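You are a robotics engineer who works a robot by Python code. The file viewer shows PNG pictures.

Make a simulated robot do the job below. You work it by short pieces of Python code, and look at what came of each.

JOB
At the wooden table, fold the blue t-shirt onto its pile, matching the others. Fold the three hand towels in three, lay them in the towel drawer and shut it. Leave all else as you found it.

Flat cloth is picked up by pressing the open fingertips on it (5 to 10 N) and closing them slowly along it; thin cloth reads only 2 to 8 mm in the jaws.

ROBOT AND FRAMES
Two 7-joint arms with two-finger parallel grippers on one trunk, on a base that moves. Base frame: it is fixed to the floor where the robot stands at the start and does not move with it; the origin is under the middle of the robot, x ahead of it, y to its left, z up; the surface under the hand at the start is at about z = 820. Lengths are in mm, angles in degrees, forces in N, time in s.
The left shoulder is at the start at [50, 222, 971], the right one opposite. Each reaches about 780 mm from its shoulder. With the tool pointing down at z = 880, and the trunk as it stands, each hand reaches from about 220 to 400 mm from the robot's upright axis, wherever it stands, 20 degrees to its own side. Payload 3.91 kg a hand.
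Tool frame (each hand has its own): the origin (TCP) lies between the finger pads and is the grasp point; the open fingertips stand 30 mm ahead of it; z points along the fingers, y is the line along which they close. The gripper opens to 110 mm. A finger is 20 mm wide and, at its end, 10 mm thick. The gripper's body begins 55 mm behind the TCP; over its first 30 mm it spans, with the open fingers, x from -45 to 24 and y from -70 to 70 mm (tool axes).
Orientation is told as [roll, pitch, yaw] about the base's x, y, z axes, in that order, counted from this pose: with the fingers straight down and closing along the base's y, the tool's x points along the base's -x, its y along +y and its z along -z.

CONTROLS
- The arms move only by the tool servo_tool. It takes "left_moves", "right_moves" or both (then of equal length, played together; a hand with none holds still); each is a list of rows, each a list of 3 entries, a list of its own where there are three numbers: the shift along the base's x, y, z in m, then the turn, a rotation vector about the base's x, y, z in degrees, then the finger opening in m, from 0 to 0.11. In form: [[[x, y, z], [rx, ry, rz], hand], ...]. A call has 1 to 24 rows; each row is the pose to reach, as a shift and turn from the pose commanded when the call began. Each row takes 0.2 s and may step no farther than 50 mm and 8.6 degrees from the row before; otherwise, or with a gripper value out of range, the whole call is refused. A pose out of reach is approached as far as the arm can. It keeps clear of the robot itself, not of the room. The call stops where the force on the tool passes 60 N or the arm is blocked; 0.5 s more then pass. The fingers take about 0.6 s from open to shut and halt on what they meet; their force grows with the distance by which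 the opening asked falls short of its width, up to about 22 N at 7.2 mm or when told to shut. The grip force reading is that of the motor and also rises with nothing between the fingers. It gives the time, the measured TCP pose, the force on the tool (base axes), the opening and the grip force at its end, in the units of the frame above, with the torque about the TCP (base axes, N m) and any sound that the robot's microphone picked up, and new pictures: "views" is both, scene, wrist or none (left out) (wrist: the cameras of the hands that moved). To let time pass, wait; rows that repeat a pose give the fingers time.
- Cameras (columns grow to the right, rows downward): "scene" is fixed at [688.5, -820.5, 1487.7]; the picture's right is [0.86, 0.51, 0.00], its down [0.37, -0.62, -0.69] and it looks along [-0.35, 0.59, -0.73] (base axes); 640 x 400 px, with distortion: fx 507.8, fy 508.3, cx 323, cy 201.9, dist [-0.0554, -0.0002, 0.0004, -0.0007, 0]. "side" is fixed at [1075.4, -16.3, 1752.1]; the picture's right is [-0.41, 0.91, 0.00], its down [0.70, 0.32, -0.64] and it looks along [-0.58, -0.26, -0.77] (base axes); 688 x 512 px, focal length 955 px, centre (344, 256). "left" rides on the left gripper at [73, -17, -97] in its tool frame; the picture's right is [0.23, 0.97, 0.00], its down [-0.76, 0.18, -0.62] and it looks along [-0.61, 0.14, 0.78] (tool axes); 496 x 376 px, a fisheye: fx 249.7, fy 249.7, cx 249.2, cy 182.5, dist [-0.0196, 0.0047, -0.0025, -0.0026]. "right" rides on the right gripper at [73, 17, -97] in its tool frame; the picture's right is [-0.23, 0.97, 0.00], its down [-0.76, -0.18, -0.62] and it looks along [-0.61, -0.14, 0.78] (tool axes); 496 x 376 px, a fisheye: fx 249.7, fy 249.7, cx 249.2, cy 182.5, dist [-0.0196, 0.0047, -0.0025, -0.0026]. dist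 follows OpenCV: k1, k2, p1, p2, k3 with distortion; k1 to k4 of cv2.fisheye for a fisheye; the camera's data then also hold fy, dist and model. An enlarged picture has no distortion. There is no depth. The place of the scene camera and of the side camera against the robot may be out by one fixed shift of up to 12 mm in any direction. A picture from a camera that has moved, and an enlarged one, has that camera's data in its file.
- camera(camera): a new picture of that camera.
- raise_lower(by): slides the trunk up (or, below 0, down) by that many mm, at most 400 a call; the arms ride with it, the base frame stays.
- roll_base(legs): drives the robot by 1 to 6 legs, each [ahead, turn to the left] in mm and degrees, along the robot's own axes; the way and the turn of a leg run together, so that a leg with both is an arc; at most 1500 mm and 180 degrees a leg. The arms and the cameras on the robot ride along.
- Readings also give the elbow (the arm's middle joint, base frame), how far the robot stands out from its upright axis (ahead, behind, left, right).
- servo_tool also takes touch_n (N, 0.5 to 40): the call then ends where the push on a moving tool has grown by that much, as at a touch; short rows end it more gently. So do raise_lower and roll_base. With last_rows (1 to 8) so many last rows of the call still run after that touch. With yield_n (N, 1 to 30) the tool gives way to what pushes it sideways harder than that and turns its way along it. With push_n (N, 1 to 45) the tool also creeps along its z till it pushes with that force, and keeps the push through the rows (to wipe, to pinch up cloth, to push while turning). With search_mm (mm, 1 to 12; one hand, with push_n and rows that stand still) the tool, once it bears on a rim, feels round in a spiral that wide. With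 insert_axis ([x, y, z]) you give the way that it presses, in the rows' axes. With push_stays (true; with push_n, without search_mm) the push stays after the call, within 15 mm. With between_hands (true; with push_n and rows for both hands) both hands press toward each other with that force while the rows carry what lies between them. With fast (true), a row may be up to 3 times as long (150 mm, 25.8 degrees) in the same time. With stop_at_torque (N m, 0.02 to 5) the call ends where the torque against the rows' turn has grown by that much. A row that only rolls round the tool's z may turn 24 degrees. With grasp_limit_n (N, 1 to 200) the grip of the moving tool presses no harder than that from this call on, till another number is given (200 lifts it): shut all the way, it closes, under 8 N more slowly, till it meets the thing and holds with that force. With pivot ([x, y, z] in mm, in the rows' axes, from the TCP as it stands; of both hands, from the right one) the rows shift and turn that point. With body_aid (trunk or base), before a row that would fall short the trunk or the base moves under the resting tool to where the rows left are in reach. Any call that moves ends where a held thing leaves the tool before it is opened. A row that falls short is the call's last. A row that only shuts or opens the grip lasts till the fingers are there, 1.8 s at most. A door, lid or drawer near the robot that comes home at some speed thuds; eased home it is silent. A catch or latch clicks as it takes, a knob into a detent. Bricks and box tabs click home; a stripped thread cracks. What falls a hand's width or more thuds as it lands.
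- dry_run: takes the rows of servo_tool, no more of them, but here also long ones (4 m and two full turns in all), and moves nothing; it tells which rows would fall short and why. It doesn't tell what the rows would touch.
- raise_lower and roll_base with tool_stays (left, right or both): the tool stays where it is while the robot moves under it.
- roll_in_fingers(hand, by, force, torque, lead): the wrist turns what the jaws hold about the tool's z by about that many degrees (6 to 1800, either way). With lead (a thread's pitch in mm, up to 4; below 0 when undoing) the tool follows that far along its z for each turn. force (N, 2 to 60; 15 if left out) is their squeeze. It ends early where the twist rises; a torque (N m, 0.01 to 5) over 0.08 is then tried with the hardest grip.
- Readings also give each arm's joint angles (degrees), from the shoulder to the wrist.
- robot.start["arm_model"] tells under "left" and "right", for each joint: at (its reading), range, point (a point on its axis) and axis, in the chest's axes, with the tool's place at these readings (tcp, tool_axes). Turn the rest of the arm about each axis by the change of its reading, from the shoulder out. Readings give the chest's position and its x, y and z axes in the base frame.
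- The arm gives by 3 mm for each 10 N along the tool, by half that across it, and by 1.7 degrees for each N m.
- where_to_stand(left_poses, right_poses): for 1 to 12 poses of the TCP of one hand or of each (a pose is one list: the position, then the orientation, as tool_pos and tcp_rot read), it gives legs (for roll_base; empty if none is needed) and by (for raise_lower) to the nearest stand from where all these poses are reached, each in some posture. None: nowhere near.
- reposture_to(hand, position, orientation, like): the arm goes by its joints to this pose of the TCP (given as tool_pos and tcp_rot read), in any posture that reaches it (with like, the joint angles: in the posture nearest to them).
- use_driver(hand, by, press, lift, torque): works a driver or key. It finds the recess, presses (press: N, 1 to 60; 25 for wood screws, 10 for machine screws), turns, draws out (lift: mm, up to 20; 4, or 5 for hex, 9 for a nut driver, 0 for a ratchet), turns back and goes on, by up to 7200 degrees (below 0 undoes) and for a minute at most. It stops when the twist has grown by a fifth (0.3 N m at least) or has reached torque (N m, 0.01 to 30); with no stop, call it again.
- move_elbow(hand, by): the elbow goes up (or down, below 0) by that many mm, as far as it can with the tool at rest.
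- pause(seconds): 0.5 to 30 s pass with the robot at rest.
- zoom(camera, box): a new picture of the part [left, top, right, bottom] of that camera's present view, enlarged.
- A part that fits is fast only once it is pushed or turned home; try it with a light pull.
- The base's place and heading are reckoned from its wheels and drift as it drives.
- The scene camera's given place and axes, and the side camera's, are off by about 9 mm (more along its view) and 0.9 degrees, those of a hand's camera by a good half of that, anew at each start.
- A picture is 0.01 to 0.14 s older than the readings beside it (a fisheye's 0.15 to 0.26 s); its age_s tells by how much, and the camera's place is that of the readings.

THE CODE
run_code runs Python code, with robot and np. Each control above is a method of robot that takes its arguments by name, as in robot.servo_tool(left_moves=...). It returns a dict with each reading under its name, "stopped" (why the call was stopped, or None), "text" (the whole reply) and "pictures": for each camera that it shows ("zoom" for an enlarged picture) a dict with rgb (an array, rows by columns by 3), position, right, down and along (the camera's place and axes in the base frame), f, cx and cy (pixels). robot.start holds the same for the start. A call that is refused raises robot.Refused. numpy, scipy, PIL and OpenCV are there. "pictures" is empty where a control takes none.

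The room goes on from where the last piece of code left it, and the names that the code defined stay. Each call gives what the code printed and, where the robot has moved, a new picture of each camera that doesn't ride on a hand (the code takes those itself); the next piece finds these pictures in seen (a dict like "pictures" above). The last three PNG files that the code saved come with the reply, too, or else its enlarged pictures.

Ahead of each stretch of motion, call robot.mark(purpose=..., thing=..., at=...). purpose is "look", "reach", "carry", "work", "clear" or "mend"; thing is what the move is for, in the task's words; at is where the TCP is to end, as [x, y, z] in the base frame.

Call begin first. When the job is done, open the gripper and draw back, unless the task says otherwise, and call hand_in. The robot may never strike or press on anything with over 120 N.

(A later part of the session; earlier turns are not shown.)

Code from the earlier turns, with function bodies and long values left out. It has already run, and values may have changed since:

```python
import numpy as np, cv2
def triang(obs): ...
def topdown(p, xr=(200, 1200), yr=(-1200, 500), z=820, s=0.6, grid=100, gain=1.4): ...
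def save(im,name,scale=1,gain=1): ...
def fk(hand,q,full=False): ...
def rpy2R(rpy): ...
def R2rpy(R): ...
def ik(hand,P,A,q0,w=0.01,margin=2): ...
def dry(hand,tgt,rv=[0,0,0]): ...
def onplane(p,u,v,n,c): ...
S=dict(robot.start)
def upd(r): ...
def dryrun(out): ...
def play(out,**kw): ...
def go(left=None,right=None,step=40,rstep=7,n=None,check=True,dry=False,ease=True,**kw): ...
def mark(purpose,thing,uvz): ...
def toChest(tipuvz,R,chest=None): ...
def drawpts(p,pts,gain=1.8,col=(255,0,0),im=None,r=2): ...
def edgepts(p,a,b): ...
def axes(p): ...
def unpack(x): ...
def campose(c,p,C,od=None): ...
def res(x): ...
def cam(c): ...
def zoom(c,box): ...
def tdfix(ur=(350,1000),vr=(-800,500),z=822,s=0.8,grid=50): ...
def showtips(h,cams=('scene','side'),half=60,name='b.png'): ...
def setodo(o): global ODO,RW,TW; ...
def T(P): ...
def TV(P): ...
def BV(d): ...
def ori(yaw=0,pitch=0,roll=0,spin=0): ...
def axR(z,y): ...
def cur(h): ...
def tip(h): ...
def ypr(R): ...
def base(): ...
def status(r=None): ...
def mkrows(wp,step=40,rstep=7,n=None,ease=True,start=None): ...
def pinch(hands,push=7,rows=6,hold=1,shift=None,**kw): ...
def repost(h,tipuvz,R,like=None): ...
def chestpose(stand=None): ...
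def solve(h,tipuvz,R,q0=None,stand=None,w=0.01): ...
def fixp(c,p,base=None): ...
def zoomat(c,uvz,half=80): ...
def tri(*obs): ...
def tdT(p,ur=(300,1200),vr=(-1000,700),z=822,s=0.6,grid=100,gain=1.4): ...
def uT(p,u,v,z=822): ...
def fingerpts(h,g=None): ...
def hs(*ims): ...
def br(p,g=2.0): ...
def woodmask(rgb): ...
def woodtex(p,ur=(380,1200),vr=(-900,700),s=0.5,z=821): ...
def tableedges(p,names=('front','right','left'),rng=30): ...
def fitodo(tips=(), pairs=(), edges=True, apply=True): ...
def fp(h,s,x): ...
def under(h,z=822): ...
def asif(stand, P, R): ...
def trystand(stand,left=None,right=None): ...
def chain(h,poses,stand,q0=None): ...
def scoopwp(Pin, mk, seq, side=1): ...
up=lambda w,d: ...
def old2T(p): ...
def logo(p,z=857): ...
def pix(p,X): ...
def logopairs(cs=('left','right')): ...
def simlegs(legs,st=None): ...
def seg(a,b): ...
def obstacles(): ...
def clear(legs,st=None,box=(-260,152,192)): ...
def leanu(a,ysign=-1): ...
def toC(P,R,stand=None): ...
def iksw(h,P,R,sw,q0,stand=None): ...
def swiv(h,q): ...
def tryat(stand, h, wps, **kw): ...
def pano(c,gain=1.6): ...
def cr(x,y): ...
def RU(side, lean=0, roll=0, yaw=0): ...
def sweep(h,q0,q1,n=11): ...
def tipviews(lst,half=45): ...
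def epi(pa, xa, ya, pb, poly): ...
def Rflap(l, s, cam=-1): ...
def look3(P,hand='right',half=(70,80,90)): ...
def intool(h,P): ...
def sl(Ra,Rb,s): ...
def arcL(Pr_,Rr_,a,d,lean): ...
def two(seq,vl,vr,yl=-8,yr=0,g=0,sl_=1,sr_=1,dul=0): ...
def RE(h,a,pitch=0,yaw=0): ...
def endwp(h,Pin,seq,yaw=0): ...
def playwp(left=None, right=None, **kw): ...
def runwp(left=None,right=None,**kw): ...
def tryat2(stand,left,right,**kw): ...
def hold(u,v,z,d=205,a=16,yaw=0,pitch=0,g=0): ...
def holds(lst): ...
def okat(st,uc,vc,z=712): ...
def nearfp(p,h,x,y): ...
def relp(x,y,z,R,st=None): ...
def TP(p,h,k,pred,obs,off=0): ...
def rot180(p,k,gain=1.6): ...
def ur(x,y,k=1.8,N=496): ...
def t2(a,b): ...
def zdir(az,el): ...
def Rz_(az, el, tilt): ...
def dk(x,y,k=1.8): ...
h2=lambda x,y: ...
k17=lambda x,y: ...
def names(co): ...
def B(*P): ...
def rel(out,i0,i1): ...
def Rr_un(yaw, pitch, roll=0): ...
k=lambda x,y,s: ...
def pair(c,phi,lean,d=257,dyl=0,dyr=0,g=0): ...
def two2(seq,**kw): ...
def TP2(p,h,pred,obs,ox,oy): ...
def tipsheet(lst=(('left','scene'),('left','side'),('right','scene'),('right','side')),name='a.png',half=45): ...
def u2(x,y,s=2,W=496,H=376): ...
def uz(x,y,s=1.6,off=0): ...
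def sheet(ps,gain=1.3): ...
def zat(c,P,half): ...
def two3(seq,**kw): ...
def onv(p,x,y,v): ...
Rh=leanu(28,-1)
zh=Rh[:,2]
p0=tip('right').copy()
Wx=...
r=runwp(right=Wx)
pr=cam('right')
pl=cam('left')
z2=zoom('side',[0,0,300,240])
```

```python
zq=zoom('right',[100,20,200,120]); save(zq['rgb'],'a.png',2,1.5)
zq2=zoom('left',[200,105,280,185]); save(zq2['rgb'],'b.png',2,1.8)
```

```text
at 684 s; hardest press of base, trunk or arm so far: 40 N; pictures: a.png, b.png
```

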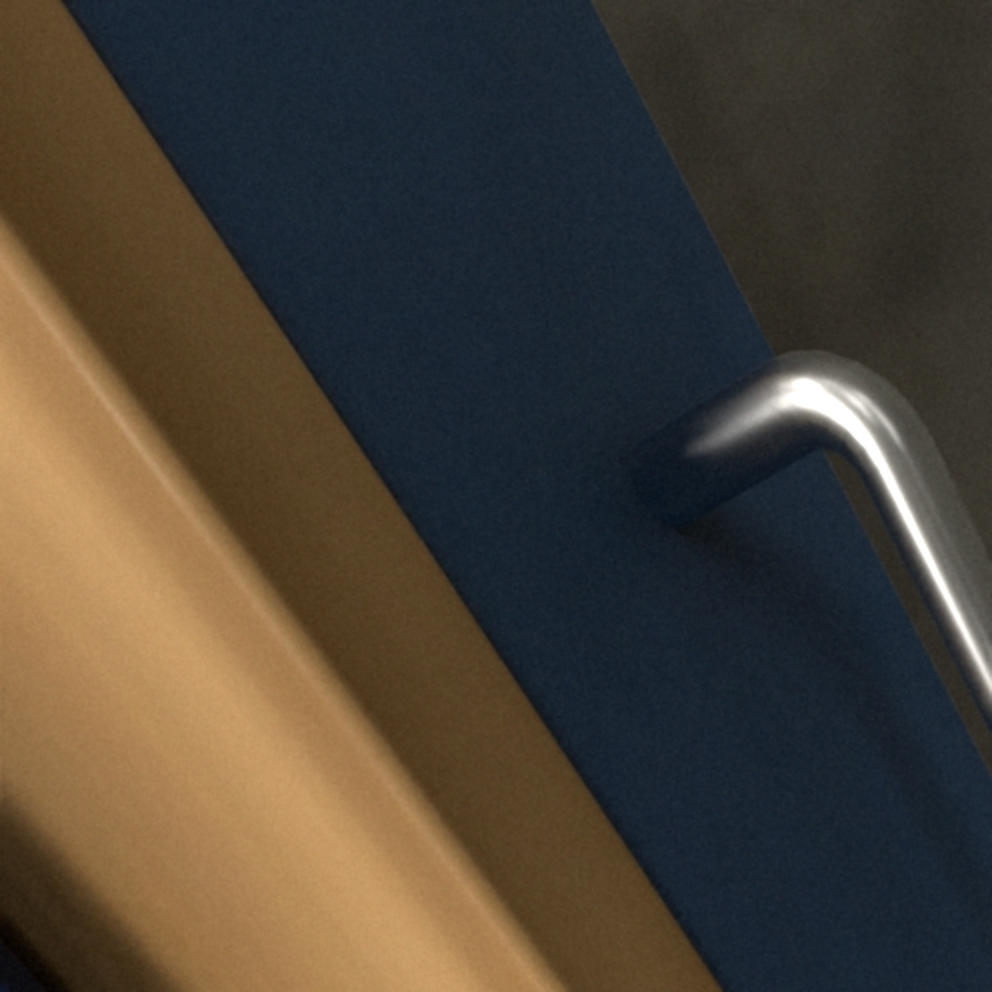

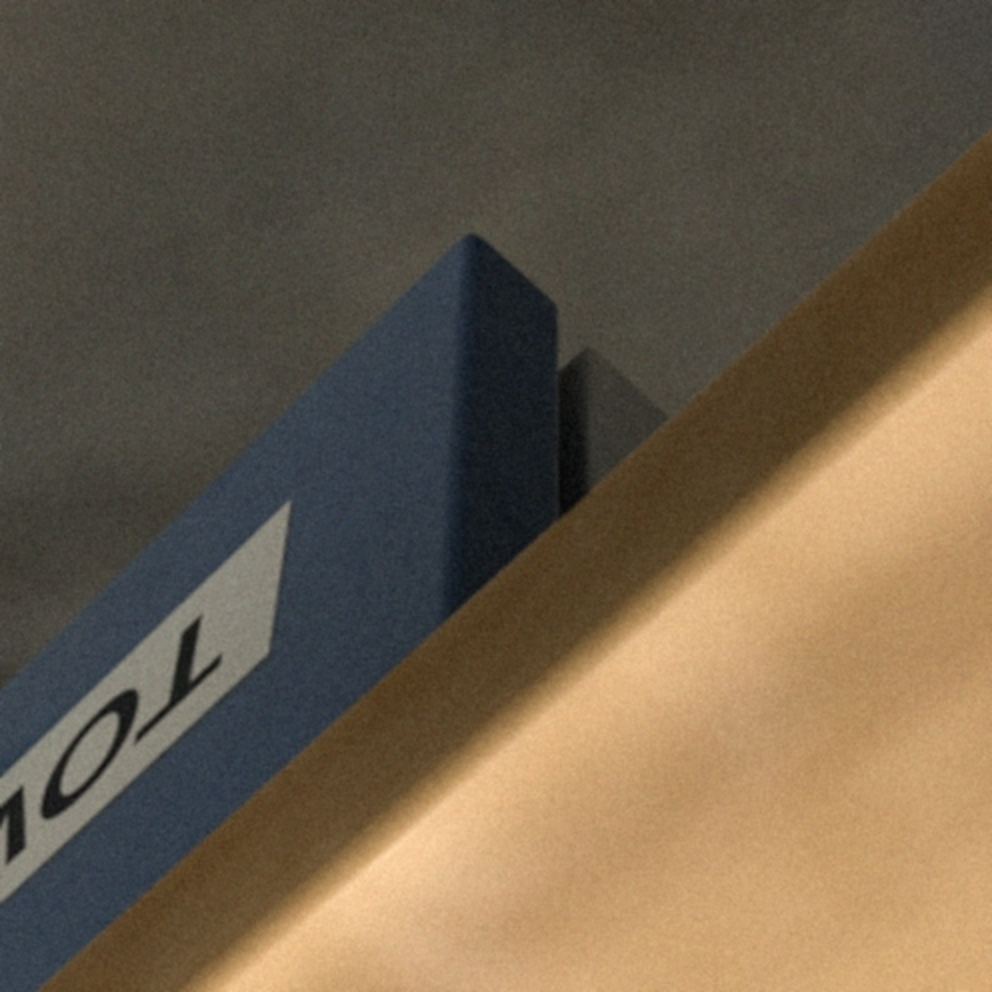

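Request:
hand_in()

```text
Handed in.
```

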